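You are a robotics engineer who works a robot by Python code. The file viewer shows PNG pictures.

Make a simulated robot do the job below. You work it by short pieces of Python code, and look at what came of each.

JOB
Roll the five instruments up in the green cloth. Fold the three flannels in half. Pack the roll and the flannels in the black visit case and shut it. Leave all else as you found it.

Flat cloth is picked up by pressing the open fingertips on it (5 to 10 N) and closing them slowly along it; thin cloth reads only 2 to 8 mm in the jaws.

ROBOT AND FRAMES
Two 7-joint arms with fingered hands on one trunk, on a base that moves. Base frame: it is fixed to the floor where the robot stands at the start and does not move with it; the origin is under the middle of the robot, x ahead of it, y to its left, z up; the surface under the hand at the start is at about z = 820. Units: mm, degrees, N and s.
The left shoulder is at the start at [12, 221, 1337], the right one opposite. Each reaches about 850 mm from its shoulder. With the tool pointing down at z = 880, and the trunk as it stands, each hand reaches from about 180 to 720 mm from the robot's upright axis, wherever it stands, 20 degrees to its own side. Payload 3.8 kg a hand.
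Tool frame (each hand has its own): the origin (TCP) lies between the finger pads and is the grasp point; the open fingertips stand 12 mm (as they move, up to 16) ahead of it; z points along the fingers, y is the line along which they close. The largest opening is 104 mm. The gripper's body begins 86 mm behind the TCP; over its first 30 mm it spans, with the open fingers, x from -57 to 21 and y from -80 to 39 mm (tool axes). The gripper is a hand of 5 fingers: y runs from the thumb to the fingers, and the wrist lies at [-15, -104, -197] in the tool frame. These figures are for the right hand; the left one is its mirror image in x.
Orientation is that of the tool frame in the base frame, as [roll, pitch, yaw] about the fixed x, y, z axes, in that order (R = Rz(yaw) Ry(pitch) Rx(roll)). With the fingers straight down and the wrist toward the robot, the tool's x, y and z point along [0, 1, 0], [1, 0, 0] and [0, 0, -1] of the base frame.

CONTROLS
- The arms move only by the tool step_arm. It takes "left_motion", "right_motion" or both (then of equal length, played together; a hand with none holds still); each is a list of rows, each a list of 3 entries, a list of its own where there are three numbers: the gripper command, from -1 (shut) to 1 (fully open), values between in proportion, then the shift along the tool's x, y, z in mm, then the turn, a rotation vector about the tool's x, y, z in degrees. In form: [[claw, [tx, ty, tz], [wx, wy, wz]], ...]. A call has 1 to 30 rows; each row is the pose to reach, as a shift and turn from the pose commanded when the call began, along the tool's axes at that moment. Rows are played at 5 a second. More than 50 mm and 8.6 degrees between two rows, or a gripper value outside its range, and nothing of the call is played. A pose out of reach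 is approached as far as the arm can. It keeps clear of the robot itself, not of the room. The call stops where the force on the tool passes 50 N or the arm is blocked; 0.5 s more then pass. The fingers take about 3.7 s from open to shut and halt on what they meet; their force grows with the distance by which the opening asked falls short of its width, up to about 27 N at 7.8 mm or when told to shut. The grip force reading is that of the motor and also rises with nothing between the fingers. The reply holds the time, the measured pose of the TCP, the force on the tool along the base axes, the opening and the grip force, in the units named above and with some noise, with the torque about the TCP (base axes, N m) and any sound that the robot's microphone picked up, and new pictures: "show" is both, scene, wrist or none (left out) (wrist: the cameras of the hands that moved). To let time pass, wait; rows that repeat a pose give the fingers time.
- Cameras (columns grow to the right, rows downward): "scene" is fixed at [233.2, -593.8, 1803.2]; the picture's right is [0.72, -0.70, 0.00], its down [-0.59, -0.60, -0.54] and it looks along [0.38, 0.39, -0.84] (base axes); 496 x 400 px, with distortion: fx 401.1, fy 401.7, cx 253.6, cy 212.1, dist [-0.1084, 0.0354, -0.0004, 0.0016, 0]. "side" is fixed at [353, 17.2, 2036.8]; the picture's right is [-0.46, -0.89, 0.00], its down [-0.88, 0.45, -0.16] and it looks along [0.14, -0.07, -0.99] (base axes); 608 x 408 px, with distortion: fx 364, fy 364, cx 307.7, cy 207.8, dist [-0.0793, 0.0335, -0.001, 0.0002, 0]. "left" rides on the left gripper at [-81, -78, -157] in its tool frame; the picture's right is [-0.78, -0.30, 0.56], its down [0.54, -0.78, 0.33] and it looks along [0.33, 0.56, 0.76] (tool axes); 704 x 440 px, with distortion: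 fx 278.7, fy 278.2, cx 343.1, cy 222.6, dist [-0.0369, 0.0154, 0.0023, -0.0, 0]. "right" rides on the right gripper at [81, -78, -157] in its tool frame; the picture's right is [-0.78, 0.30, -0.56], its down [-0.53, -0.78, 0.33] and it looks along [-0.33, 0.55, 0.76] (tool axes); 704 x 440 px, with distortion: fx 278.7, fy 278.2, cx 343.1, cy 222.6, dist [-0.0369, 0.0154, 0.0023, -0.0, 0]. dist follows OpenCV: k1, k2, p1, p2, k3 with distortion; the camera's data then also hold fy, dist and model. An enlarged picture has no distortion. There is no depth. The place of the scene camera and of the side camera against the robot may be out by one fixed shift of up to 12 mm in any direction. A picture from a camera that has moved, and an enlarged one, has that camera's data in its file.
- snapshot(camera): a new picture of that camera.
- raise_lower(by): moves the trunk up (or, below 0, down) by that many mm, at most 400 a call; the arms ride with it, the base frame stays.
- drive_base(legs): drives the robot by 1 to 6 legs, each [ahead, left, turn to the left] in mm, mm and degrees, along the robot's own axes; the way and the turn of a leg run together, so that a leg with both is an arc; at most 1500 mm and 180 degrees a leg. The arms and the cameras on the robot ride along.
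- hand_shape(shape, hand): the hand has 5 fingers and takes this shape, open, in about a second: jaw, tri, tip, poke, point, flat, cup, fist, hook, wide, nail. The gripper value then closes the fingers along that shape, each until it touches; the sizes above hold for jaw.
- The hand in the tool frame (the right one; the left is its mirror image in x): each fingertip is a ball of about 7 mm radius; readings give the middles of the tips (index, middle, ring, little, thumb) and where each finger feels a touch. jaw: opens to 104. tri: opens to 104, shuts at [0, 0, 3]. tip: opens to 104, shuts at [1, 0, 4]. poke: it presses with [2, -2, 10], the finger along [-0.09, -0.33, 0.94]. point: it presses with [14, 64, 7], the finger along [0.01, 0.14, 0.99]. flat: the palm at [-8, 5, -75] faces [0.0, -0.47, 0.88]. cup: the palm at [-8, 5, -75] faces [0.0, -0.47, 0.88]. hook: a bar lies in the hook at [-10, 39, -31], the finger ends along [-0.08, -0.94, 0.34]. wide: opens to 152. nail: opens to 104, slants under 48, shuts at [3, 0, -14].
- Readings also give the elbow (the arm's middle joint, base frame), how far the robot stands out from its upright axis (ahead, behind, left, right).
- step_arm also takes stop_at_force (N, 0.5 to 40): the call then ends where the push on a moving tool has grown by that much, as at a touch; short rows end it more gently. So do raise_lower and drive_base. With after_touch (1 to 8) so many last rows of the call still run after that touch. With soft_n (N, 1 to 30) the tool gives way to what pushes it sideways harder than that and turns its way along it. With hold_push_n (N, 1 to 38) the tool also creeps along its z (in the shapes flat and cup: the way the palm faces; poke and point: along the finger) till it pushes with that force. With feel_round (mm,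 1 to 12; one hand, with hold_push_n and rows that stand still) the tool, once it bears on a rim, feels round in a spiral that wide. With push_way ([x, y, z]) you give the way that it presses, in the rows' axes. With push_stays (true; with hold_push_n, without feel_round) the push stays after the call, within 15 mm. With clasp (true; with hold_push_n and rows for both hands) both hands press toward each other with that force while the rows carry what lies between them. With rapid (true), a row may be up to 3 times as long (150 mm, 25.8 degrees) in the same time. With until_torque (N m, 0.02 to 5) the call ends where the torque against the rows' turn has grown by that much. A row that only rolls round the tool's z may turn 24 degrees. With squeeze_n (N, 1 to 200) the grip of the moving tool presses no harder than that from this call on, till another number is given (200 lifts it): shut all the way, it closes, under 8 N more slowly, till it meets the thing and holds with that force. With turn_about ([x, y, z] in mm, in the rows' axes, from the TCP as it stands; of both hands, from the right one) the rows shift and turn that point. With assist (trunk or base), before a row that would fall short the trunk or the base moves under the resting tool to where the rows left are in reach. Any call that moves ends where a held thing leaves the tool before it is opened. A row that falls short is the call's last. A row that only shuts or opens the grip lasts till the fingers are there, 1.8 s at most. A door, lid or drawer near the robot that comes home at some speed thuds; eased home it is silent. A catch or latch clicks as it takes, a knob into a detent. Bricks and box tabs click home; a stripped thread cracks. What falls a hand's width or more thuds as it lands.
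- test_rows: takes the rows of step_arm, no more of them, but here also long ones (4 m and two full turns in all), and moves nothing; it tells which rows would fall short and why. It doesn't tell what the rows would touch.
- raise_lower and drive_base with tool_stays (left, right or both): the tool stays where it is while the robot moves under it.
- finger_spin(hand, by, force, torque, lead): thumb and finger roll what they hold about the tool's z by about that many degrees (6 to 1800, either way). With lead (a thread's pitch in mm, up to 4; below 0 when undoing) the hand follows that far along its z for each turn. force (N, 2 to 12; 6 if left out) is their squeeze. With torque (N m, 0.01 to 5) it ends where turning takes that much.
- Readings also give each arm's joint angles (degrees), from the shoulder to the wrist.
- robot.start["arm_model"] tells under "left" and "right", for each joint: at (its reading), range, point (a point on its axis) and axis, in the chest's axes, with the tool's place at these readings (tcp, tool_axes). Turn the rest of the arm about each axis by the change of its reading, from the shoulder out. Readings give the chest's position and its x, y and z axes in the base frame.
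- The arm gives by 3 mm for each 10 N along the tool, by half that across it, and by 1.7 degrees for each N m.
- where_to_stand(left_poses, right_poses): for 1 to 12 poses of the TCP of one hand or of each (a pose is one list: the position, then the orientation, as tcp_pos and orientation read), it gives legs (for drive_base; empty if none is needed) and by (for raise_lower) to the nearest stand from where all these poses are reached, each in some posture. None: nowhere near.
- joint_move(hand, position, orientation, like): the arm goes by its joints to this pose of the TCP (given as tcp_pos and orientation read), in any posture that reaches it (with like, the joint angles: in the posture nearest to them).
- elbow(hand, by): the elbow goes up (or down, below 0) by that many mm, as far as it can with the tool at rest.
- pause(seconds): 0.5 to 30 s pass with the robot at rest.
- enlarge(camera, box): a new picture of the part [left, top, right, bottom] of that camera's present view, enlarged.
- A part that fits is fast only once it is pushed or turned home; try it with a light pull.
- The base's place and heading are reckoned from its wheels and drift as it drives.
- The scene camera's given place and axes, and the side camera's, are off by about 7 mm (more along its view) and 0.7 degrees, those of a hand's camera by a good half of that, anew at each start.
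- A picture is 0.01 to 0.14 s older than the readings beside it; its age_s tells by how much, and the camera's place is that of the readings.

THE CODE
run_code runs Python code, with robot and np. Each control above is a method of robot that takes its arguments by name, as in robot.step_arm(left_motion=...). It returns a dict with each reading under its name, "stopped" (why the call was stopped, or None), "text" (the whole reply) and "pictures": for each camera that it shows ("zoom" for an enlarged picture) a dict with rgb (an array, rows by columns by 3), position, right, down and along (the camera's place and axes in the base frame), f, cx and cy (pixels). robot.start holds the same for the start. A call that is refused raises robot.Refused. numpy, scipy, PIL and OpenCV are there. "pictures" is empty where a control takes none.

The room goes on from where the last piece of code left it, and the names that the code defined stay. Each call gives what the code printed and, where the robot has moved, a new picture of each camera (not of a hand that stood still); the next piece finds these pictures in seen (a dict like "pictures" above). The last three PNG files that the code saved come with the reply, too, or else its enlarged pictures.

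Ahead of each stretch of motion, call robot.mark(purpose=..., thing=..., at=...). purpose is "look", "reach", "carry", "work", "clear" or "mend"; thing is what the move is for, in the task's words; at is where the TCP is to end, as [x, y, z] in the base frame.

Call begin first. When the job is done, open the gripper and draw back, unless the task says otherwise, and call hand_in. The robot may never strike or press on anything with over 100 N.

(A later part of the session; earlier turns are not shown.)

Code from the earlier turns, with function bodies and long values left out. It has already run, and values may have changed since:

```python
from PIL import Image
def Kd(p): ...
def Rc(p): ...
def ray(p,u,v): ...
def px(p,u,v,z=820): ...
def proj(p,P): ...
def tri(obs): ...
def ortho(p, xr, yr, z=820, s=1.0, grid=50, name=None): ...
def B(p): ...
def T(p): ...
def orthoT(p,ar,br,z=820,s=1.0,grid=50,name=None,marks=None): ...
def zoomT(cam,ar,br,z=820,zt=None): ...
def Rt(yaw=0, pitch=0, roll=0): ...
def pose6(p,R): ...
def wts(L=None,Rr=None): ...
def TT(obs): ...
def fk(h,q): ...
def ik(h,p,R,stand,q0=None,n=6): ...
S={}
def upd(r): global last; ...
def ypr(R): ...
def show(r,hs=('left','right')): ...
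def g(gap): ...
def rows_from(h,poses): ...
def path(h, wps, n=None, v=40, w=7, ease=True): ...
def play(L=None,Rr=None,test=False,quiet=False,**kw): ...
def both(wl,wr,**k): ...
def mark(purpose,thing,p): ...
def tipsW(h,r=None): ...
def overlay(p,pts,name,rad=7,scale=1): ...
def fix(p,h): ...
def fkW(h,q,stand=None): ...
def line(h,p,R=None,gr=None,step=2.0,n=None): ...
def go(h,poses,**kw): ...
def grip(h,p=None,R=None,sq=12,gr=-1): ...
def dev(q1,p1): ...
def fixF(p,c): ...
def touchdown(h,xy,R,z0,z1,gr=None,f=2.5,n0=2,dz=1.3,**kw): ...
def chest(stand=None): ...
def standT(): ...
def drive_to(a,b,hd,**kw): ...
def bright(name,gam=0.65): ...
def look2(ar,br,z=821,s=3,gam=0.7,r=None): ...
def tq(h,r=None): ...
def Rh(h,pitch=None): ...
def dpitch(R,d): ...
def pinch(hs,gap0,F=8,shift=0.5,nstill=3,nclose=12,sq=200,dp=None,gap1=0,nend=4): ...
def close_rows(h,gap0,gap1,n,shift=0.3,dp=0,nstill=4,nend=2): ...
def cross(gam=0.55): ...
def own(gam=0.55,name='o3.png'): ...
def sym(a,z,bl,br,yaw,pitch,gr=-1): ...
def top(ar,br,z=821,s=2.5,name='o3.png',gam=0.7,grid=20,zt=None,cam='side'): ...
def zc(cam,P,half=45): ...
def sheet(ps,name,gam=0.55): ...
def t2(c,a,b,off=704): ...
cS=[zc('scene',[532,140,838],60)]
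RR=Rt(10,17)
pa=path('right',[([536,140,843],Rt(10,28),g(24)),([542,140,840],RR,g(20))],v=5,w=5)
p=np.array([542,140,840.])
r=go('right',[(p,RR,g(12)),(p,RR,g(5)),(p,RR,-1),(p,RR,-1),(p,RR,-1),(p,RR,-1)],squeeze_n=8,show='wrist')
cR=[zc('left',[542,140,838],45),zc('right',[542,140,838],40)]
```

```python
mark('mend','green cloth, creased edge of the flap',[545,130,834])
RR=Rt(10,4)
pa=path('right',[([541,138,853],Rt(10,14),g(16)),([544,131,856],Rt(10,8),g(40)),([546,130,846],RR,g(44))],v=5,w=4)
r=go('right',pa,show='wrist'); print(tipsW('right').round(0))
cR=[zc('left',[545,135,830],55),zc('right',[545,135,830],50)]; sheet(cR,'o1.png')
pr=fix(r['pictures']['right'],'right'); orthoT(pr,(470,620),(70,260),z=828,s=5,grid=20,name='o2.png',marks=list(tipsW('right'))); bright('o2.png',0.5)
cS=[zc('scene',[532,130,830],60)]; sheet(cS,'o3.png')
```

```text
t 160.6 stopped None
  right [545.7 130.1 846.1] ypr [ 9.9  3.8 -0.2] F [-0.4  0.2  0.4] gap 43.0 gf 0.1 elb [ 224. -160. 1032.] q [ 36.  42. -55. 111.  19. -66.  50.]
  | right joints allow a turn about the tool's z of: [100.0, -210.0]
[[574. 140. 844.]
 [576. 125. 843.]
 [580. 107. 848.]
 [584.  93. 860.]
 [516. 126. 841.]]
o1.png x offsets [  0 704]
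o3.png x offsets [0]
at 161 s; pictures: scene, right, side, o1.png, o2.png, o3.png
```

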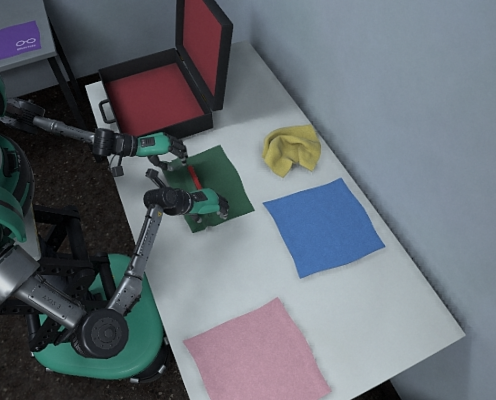

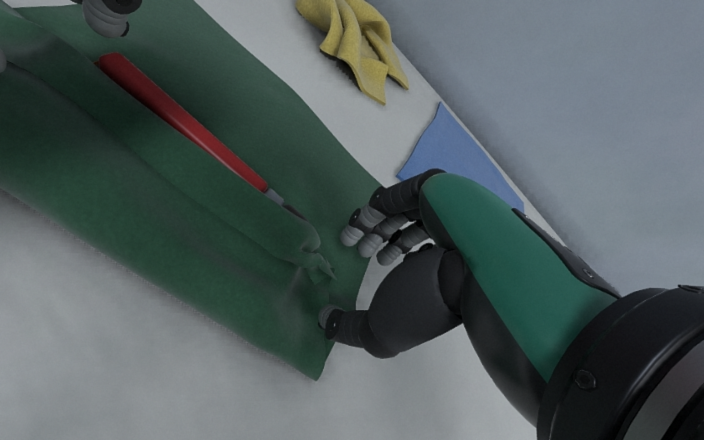

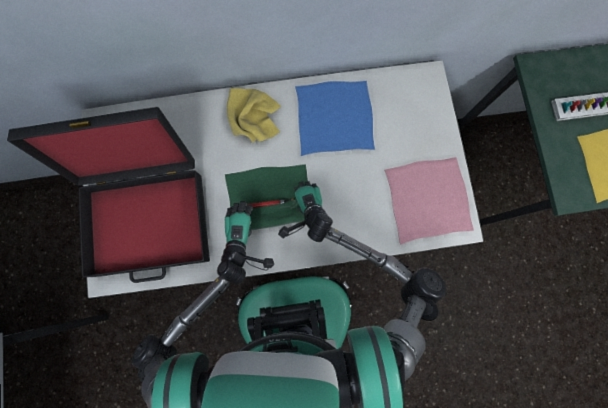

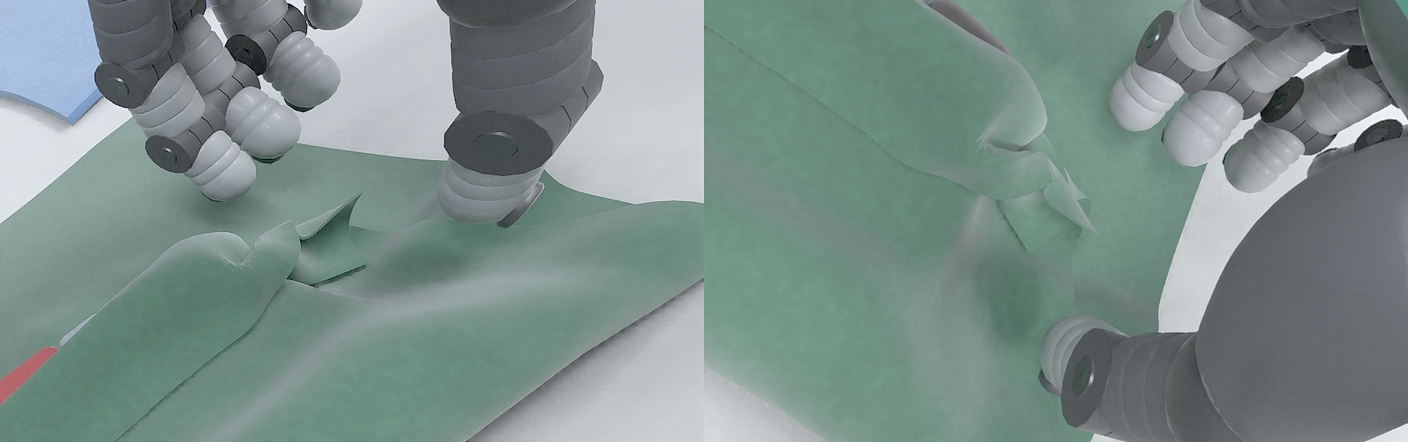

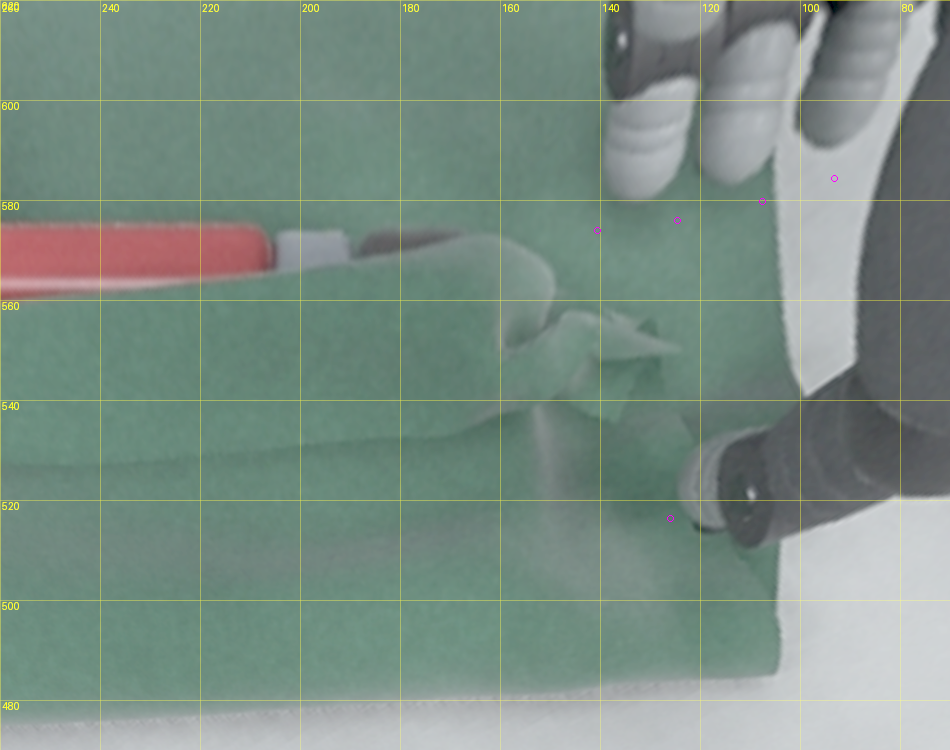

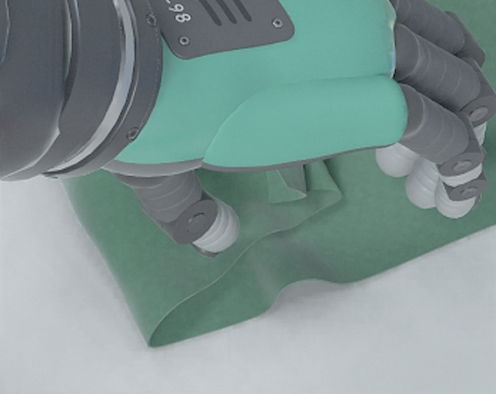

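```python
RR=Rt(10,1); p=np.array([546,138,834.])
go('right',path('right',[(p,RR,g(40))],n=4),quiet=True)
rows=[(p,RR,g(x)) for x in (34,28,22,16,10,4)]+[(p,RR,-1)]*4
r=go('right',rows,squeeze_n=10); print(r['right_fingertips'])
r=go('right',path('right',[([546,133,858],RR,-1)],v=6),show='wrist'); print(r['right_fingertips'])
cR=[zc('left',[545,145,845],55),zc('right',[545,145,845],50)]; sheet(cR,'o1.png')
```

```text
t 164.9 stopped None
  right [546.2 137.1 833.8] ypr [9.9 0.9 0.4] F [-0.6  0.2  0.5] gap 9.0 gf 9.7 elb [ 231. -149. 1028.] q [ 37.  40. -56. 108.  21. -67.  49.]
  | right joints allow a turn about the tool's z of: [80.0, -200.0]
[[5.3, 9.4, 3.1], [-11.0, 9.9, 2.1], [-27.3, 6.8, 0.0], [-43.3, 9.3, -12.0], [0.9, -4.3, 1.4]]
t 166.8 stopped None
  right [546.1 133.8 857.5] ypr [10.4  1.3  0.1] F [-0.4  0.1  0.4] gap 1.0 gf 9.2 elb [ 233. -154. 1035.] q [ 38.  41. -54. 111.  23. -69.  48.]
  | right joints allow a turn about the tool's z of: [70.0, -200.0]
[[6.1, 7.8, 4.1], [-11.0, 8.1, 2.9], [-27.9, 2.4, 0.6], [-42.8, 4.5, -12.8], [-1.0, -3.0, 1.0]]
o1.png x offsets [  0 704]
at 168 s; pictures: scene, right, side, o1.png
```

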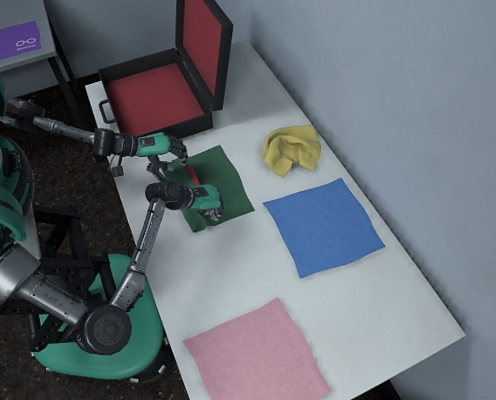

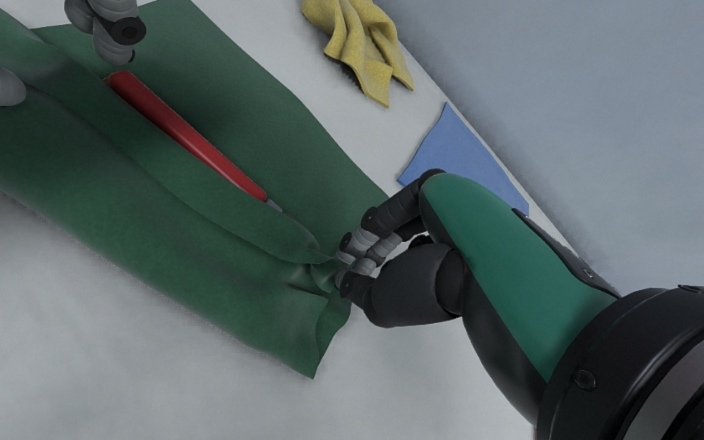

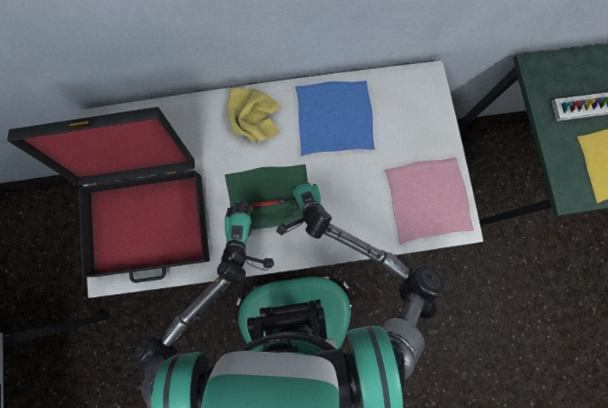

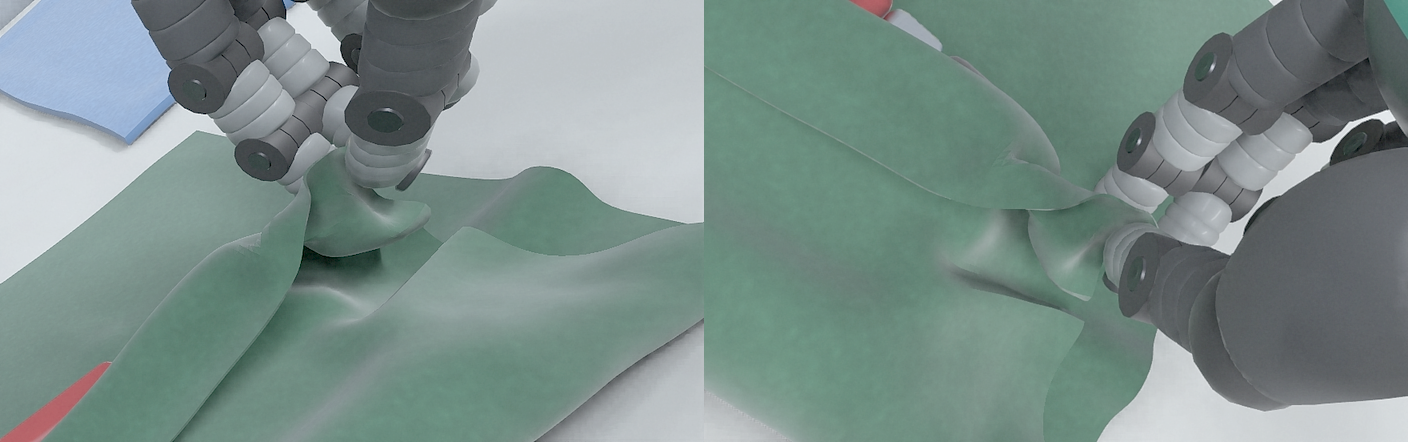

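```python
r=go('right',path('right',[([550,126,878],Rt(10,-8),-1),([562,118,892],Rt(10,-20),-1)],v=7,w=4),show='wrist'); print(r['right_fingertips'])
cR=[zc('left',[545,200,855],110),zc('right',[545,200,855],90)]; sheet(cR,'o1.png')
top((450,700),(60,420),z=845,s=3,name='o2.png',gam=0.55)
```

```text
t 172.3 stopped None
  right [561.8 117.4 892.5] ypr [  9.9 -20.3  -0.3] F [-0.6  0.5  0.3] gap 1.0 gf 10.1 elb [ 292. -118. 1062.] q [ 52.  33. -52.  94.  46. -88.  35.]
  | right joints allow a turn about the tool's z of: [110.0, -100.0]
[[6.1, 7.8, 4.1], [-11.0, 8.1, 2.9], [-27.9, 2.4, 0.6], [-42.8, 4.5, -12.8], [-1.0, -3.0, 1.0]]
o1.png x offsets [  0 704]
at 173 s; pictures: scene, right, side, o1.png, o2.png
```

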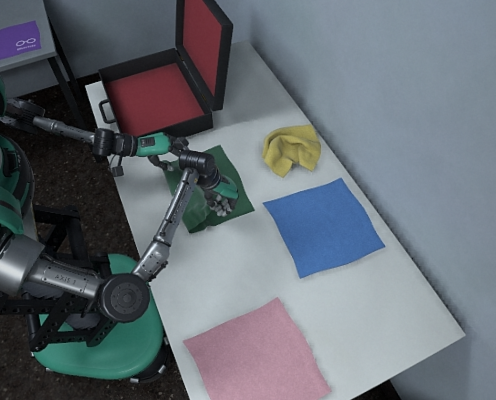

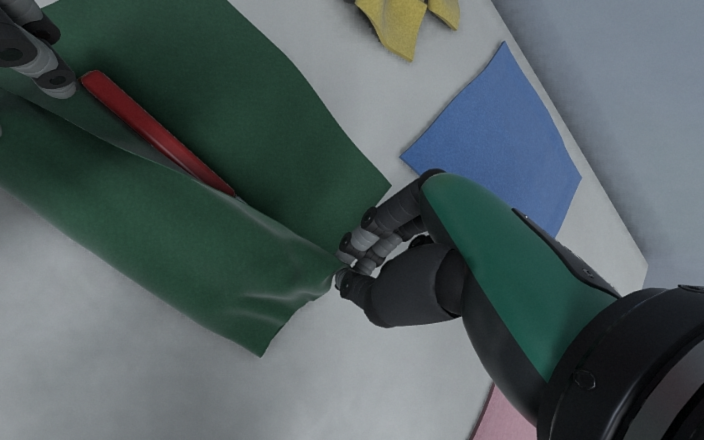

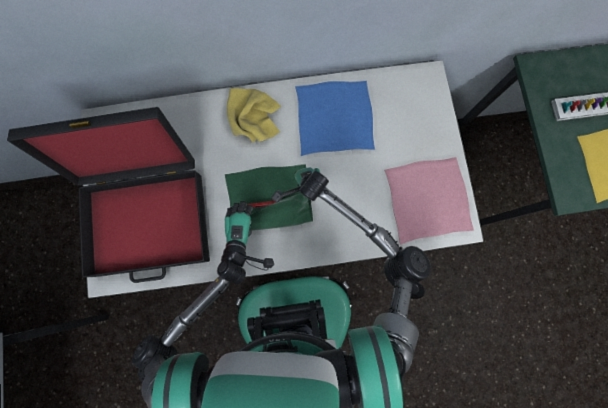

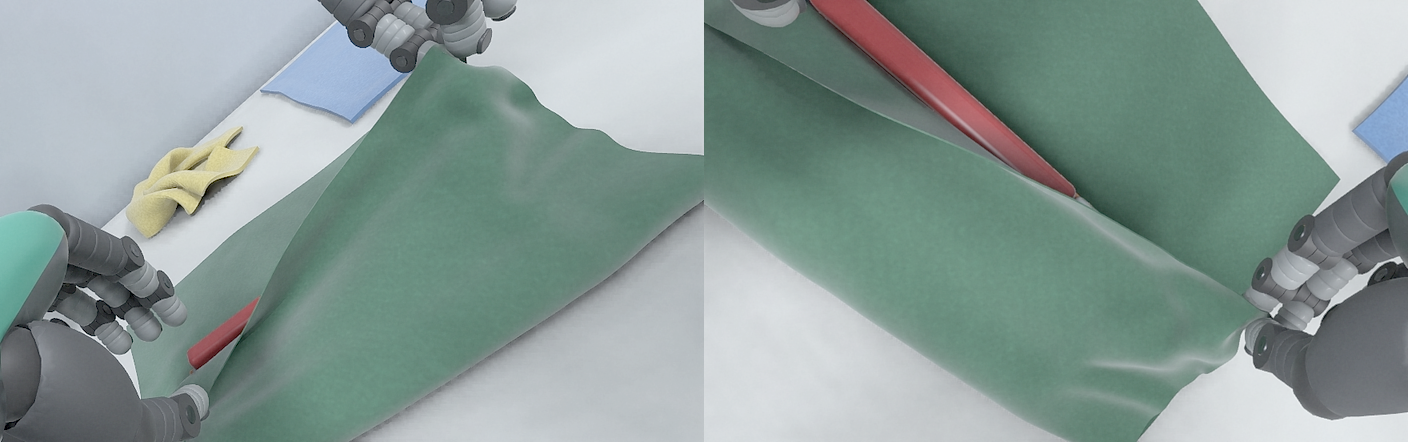

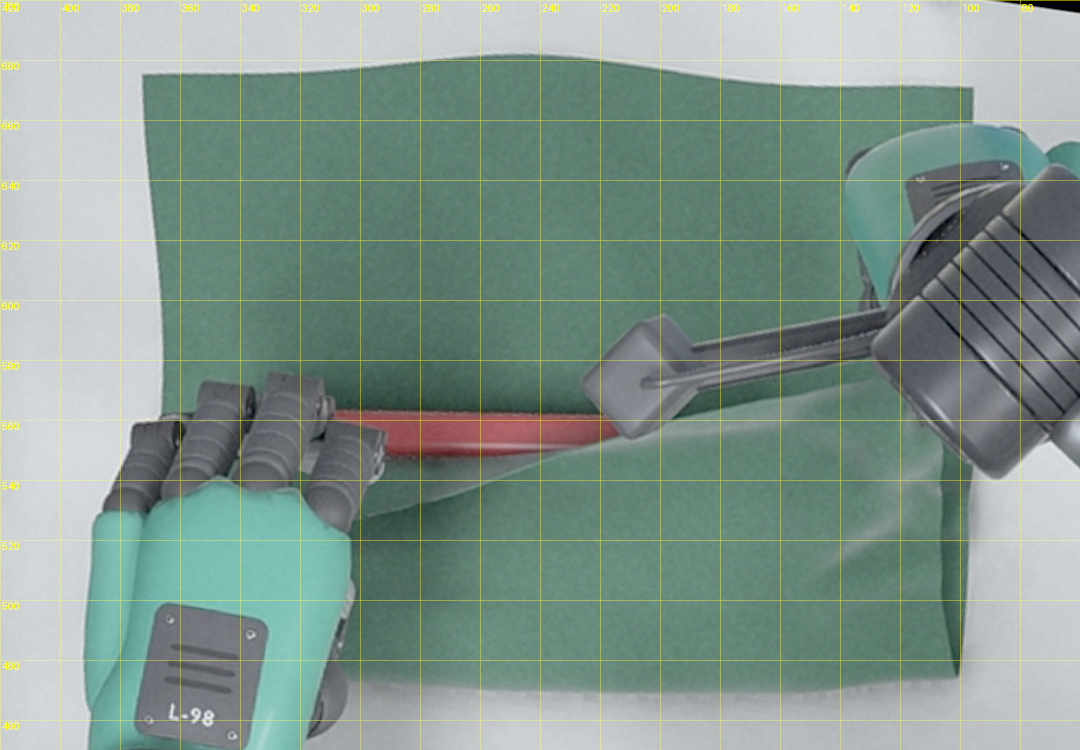

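```python
pR=zc('right',[535,270,850],80); pS=zc('side',[535,270,850],80); pL=zc('left',[535,270,850],70)
ims=[]
for p in (pS,pR,pL):
    I=orthoT(p,(490,580),(220,340),z=852,s=3.6,grid=20); ims.append(np.array(I))
Image.fromarray(np.hstack(ims)).save('o1.png'); bright('o1.png',0.5)
sheet([pR,pL],'o2.png',0.5)
print(T(pR['position']),T(pS['position']),T(pL['position']))
```

```text
o2.png x offsets [  0 704]
[ 527.63006669  195.09740137 1066.08207   ] [ 328.26283679  138.22103484 2036.8       ] [372.8818151  251.05931338 990.05165   ]
at 173 s; pictures: o1.png, o2.png
```

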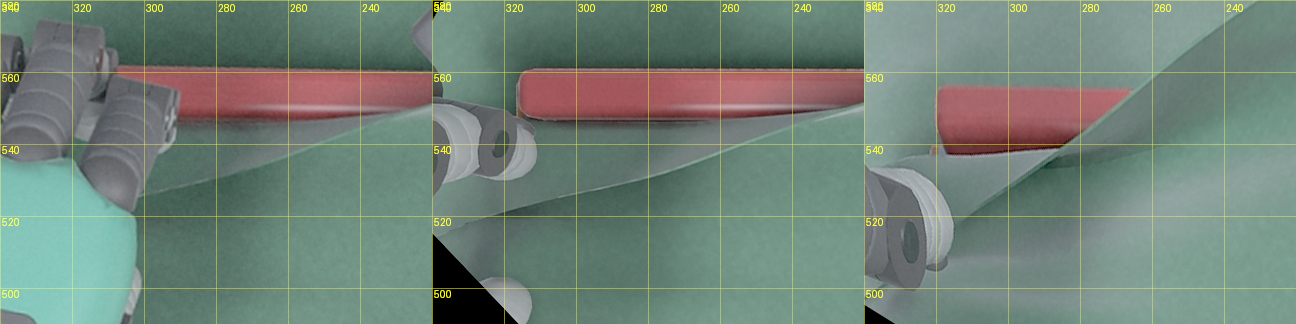

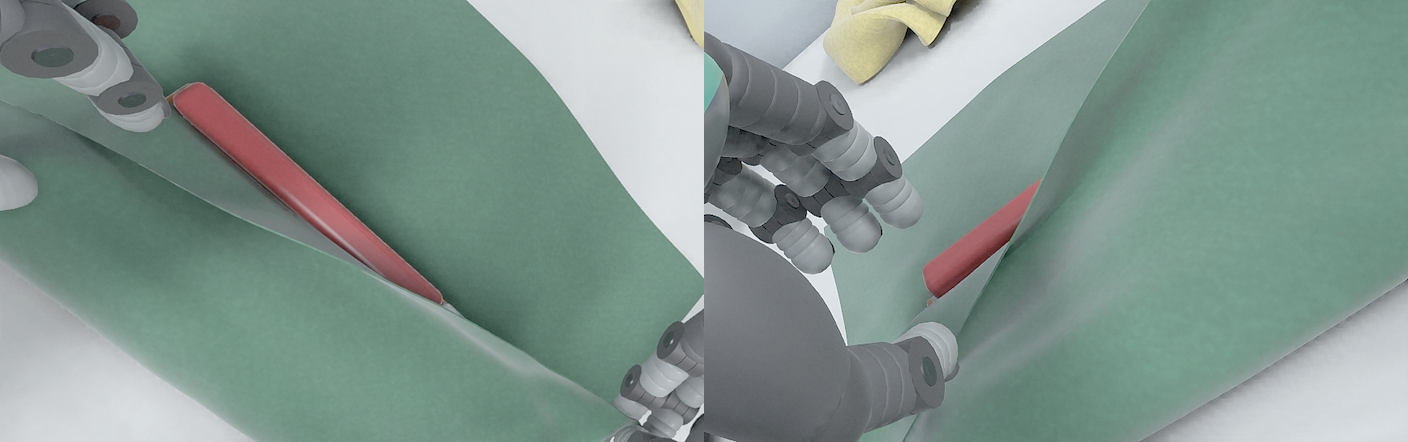

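```python
RL=Rt(0,27); p=np.array([535,287,855.])
pa=path('left',[([521,290,876],Rt(-2,27),g(22)),(p,RL,g(20))],v=7)
r=go('left',pa,show='wrist'); print(tipsW('left').round(0))
sheet([zc('right',[535,285,852],55),zc('left',[535,285,852],45)],'o1.png',0.5)
```

```text
t 175.0 stopped None
  left [534.6 286.6 855.6] ypr [ 0.1 26.8 -0.2] F [-0.9  0.5  2.4] gap 19.3 gf 0.1 elb [141. 552. 949.] q [ 12.  22. -47. 113. -31. -63.  60.]
  | left joints allow a turn about the tool's z of: [290.0, -70.0]
[[552. 281. 860.]
 [552. 297. 860.]
 [550. 315. 863.]
 [547. 328. 876.]
 [521. 286. 845.]]
o1.png x offsets [  0 704]
at 176 s; pictures: scene, left, side, o1.png
```

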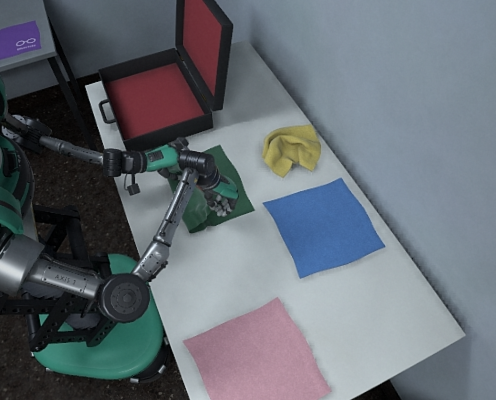

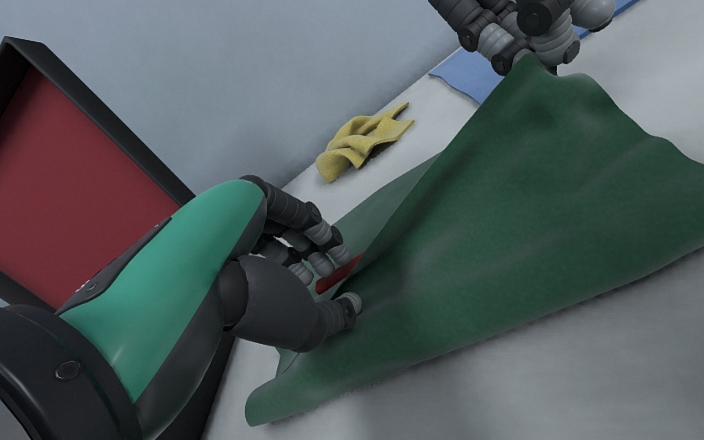

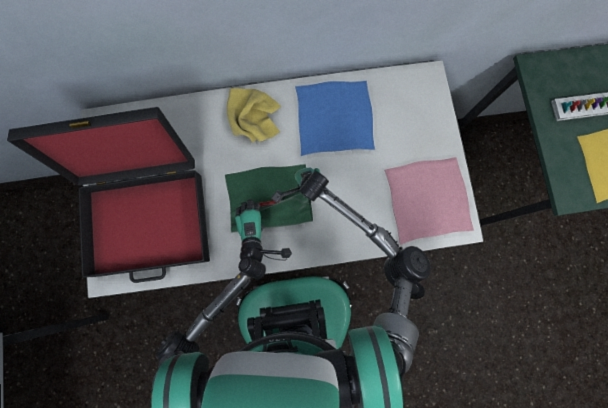

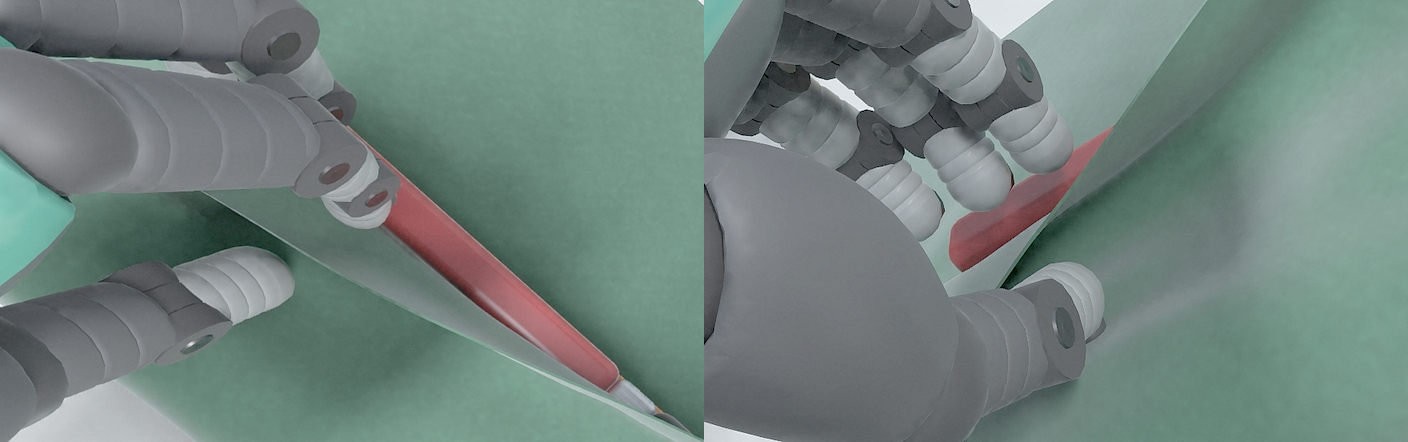

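```python
p=np.array([537,287,855.])
r=go('left',[(p,RL,g(x)) for x in (15,9,4)]+[(p,RL,-1)]*4,squeeze_n=8); print(r['left_fingertips'])
L,Rr=both([([545,287,868],Rt(0,12),-1),([558,288,880],Rt(-4,-15),-1)],[([566,117,882],Rt(10,-22),-1)],v=7,w=5)
r=play(L,Rr,show='wrist'); print(r['left_fingertips'])
sheet([zc('right',[550,285,865],90),zc('left',[550,270,865],90)],'o1.png',0.5)
top((450,700),(60,420),z=845,s=3,name='o2.png',gam=0.55)
```

```text
t 178.2 stopped None
  left [537.3 287.2 854.7] ypr [-0.2 27.   0.3] F [-1.4  0.4  0.1] gap 5.5 gf 8.2 elb [143. 550. 949.] q [ 12.  22. -47. 113. -31. -62.  60.]
  | left joints allow a turn about the tool's z of: [290.0, -70.0]
[[-6.7, 6.9, 3.0], [10.8, 8.2, 2.8], [28.1, 5.4, 0.4], [42.0, 7.1, -11.8], [0.0, -3.7, 0.5]]
t 181.1 stopped None
  left [558.  288.2 879.9] ypr [ -4.  -14.7   0.1] F [-0.3  0.1 -0.1] gap 5.5 gf 8.3 elb [264. 502. 994.] q [ 38.  12. -38.  94.  18. -95.  34.]
  right [566.7 118.  882.3] ypr [ 10.  -21.6   0.2] F [-0.8  0.4  0.5] gap 1.0 gf 10.6 elb [ 296. -112. 1061.] q [ 52.  31. -53.  90.  46. -88.  34.]
  | left joints allow a turn about the tool's z of: [120.0, -50.0]
  | right joints allow a turn about the tool's z of: [110.0, -90.0]
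[[-6.7, 6.9, 3.0], [10.8, 8.2, 2.8], [28.1, 5.4, 0.4], [42.0, 7.1, -11.8], [0.0, -3.7, 0.5]]
o1.png x offsets [  0 704]
at 183 s; pictures: scene, right, left, side, o1.png, o2.png
```

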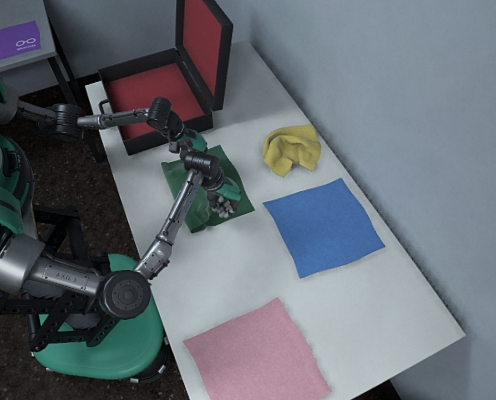

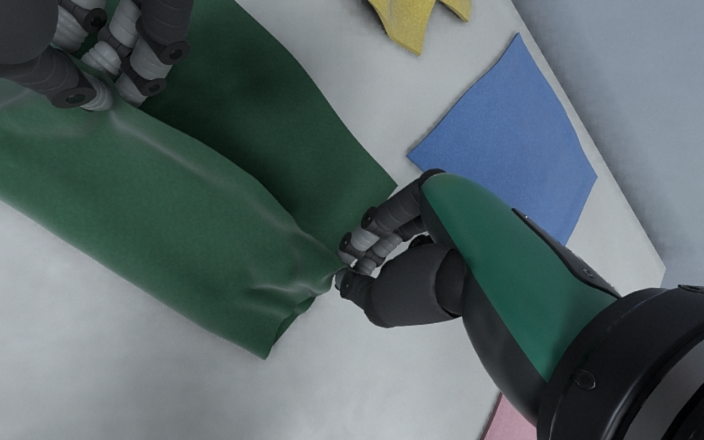

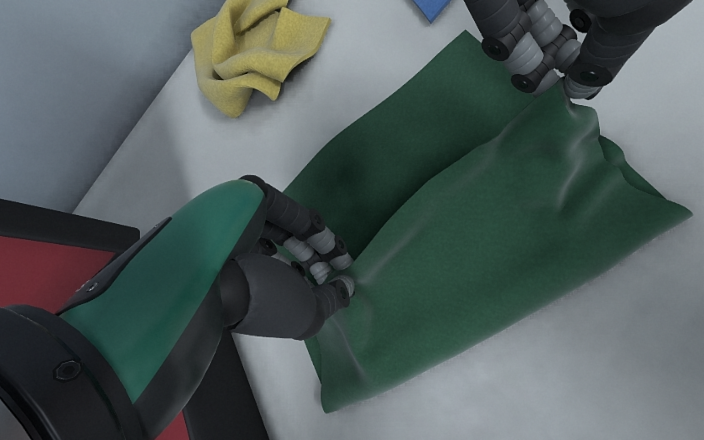

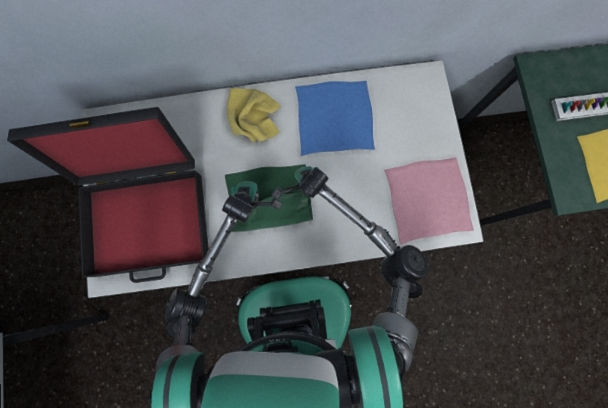

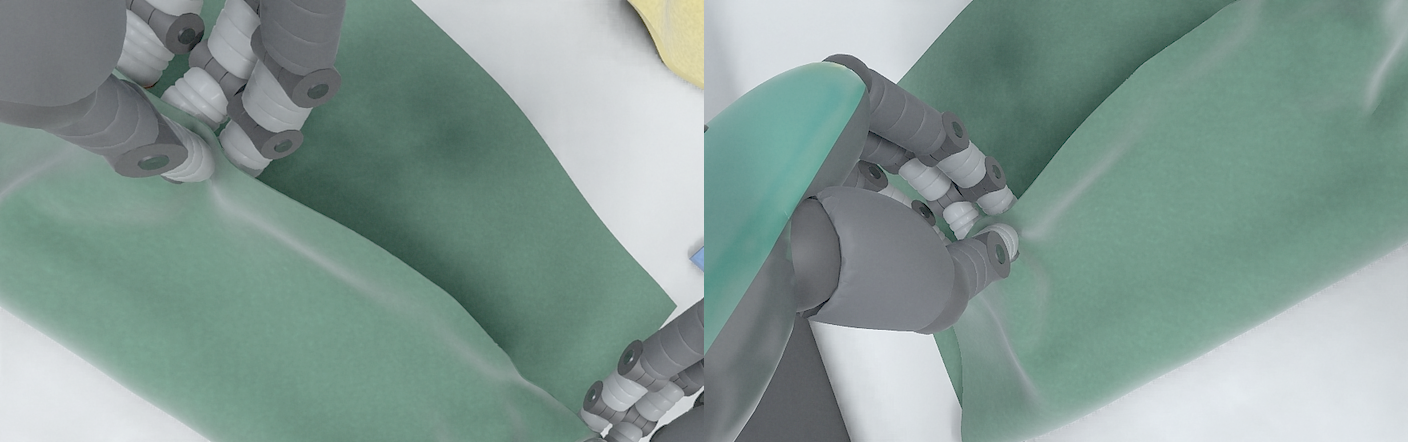

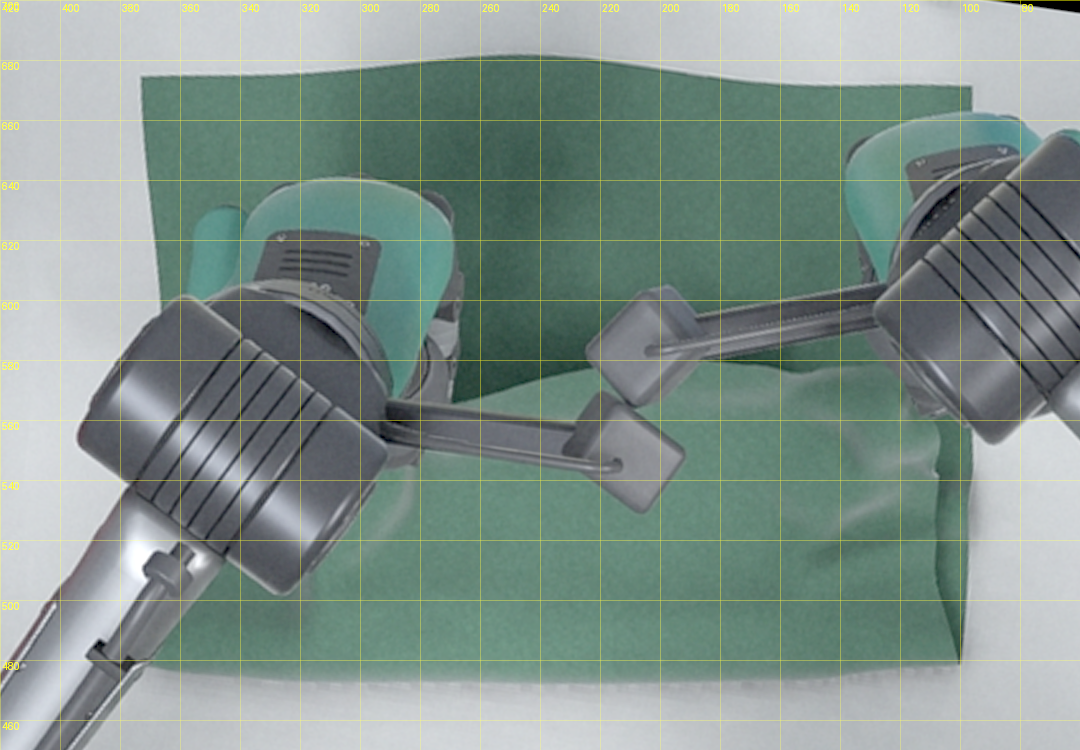

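```python
def campos(h,p,R): return np.array(p)+R@np.array([81 if h=='right' else -81,-78,-157.])
def camgap(L,Rr):
    n=max(len(L),len(Rr)); L=L+[L[-1]]*(n-len(L)); Rr=Rr+[Rr[-1]]*(n-len(Rr))
    return np.round([np.linalg.norm(campos('left',*l[:2])-campos('right',*r[:2])) for l,r in zip(L,Rr)])
print(np.linalg.norm(campos('left',*S['left'])-campos('right',*S['right'])))
mark('work','green cloth, rolling over the instruments',[577,116,847])
RL,RR=Rt(-4,-24,-10),Rt(10,-32,14)
L,Rr=both([([571,289,868],Rt(-4,-18,-7),-1),([577,290,849],RL,-1)],[([574,116,868],Rt(10,-27,10),-1),([577,115,847],RR,-1)],v=6,w=4)
print(camgap(L,Rr))
if play(L,Rr,test=True):
    r=play(L,Rr,show='wrist')
    sheet([zc('right',[550,240,840],110),zc('left',[550,210,840],110)],'o1.png',0.5)
    top((450,700),(60,420),z=835,s=3,name='o2.png',gam=0.55)
```

```text
26.81303132409751
[30. 39. 52. 65. 70. 74. 78. 81. 82.]
TEST 9 every row is in reach
t 185.0 stopped None
  left [577.3 289.8 849. ] ypr [ -4.3 -24.1 -10.3] F [-0.3  0.4 -0.1] gap 5.5 gf 8.5 elb [ 286.  510. 1014.] q [ 44.  13. -38.  79.  34. -88.  35.]
  right [576.5 114.3 847. ] ypr [ 10.1 -32.4  13.8] F [-0.6  0.4  0.5] gap 1.0 gf 9.7 elb [ 304.  -89. 1055.] q [ 52.  26. -48.  72.  57. -86.  28.]
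  | left joints allow a turn about the tool's z of: [80.0, -80.0]
  | right joints allow a turn about the tool's z of: [80.0, -60.0]
o1.png x offsets [  0 704]
at 185 s; pictures: scene, right, left, side, o1.png, o2.png
```

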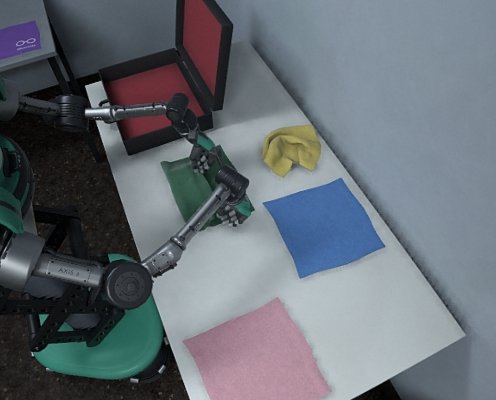

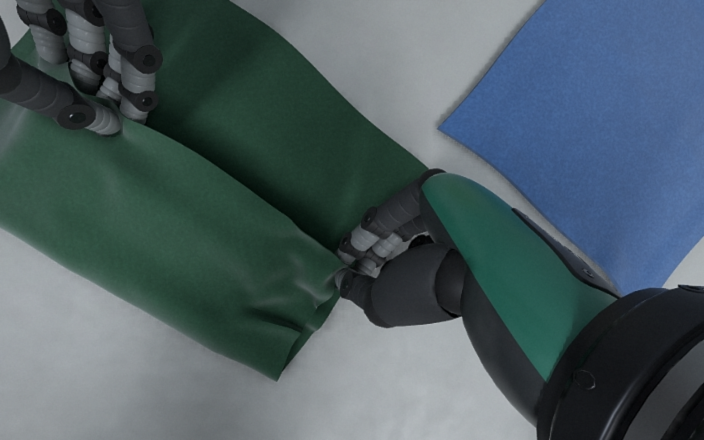

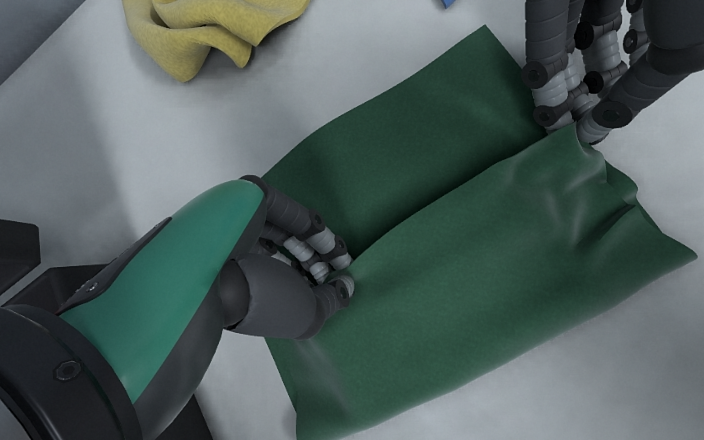

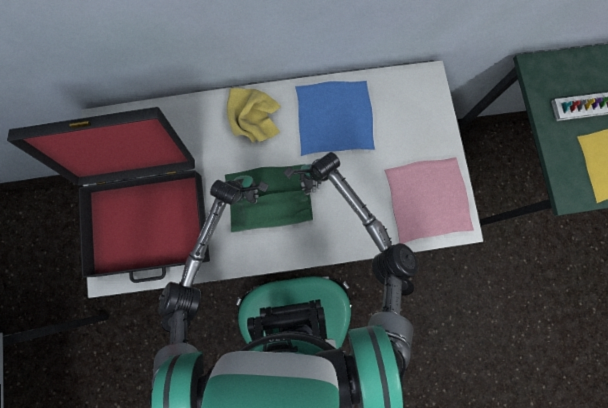

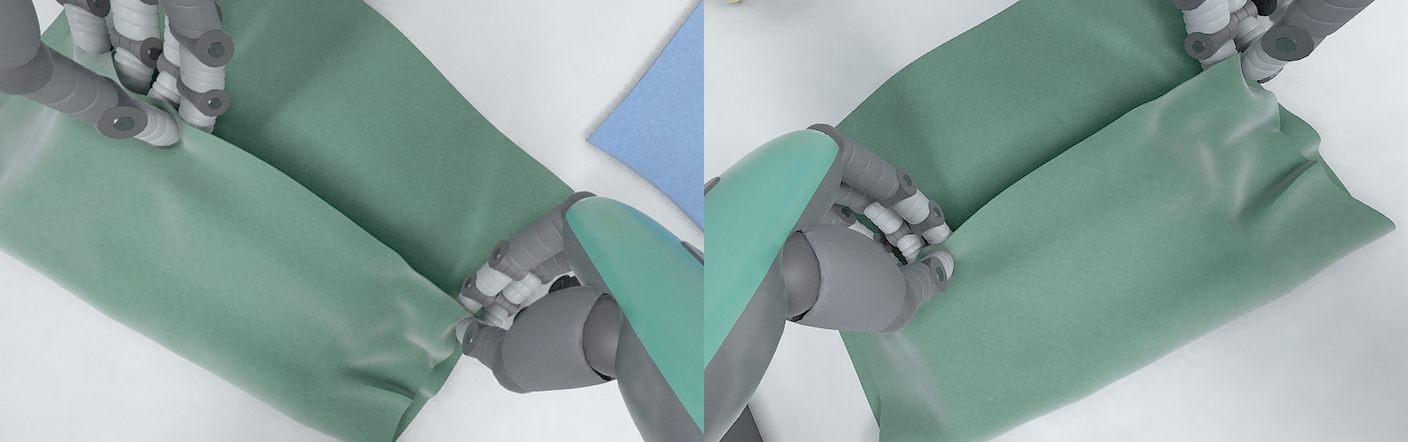

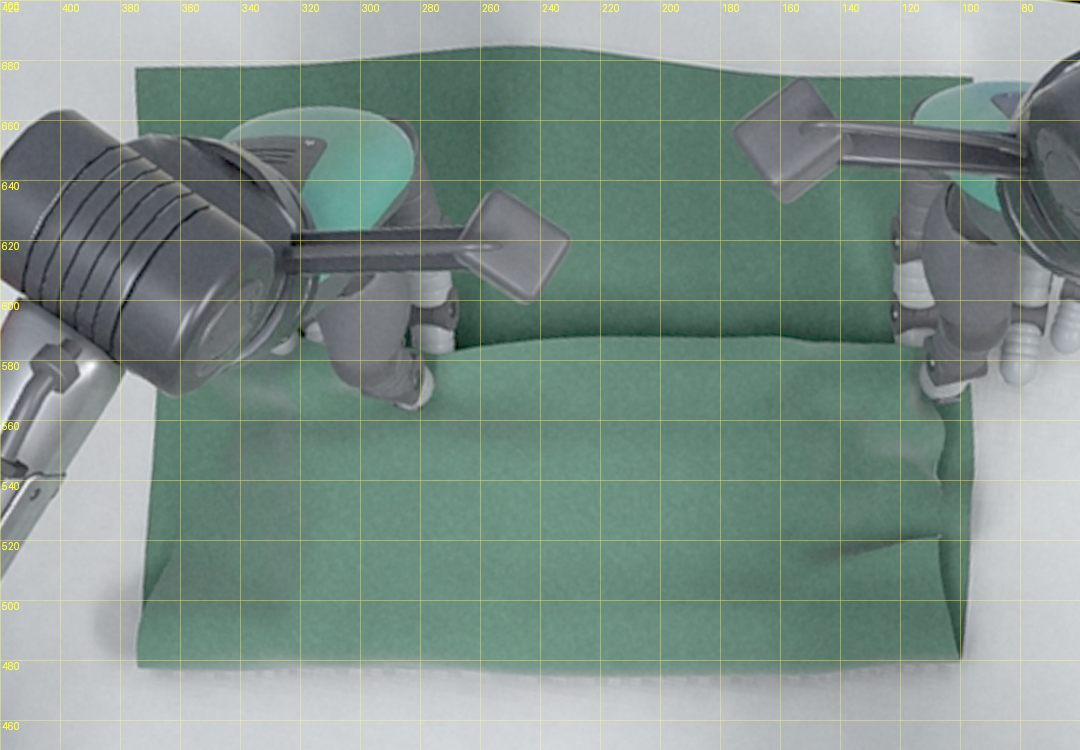

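```python
L,Rr=both([([576,290,837.5],Rt(-4,-18,-8),-1)],[([574,115,838],Rt(10,-24,10),-1)],v=4,w=3); print(camgap(L,Rr))
play(L,Rr)
mark('clear','green cloth',[640,125,875])
L=[(np.array([579,290,838.]),Rt(-4,-12,-8),g(16))]*2; Rr=[(np.array([577,115,839.]),Rt(10,-18,10),g(16))]*2
play(L,Rr,quiet=True)
L,Rr=both([([604,292,840],Rt(-6,-6,-6),g(20)),([625,320,868],Rt(-25,0,-3),g(40)),([650,350,872],Rt(-50,0,0),g(60))],[([603,115,841],Rt(12,-10,8),g(20)),([625,122,868],Rt(28,0,3),g(40)),([648,130,872],Rt(50,0,0),g(60))],v=14,w=6); print(camgap(L,Rr))
if play(L,Rr,test=True):
    r=play(L,Rr,show='wrist')
    look2((460,740),(60,420),z=821,s=2.6,gam=0.55); top((450,700),(60,420),z=835,s=3,name='o3.png',gam=0.55)
```

```text
[81. 79. 75. 72. 70. 68.]
t 186.6 stopped None
  left [576.1 290.4 839.9] ypr [ -3.5 -18.1  -7.9] F [1.  0.1 4.5] gap 5.5 gf 7.8 elb [ 272.  519. 1003.] q [ 40.  15. -40.  84.  29. -84.  37.]
  right [574.2 115.2 837.6] ypr [  9.9 -24.1  10.2] F [-0.6  0.1  0.4] gap 1.0 gf 10.0 elb [ 284. -107. 1044.] q [ 48.  30. -49.  82.  51. -80.  30.]
  | left_touch: [-, -, -, -, [5.9, -4.6, 8.8]]
  | left joints allow a turn about the tool's z of: [90.0, -90.0]
  | right joints allow a turn about the tool's z of: [100.0, -80.0]
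[ 73.  72.  75.  89. 107. 126. 146. 167. 189. 210. 228. 235.]
TEST 12 every row is in reach
t 190.6 stopped None
  left [647.9 350.4 868.5] ypr [-50.   -0.1  -0.2] F [ 0.5 -0.   0.5] gap 58.9 gf 0.0 elb [ 289.  567. 1043.] q [ 48.  25. -41.  73.  59. -64. -26.]
  right [647.8 130.7 872.3] ypr [50.3 -0.   0.1] F [-0.9  0.3  1.2] gap 57.5 gf 0.0 elb [ 300. -109. 1065.] q [ 54.  30. -51.  75.  66. -59. -22.]
  | left joints allow a turn about the tool's z of: [50.0, -140.0]
  | right joints allow a turn about the tool's z of: [140.0, -50.0]
at 191 s; pictures: scene, right, left, side, o1.png, o2.png, o3.png
```

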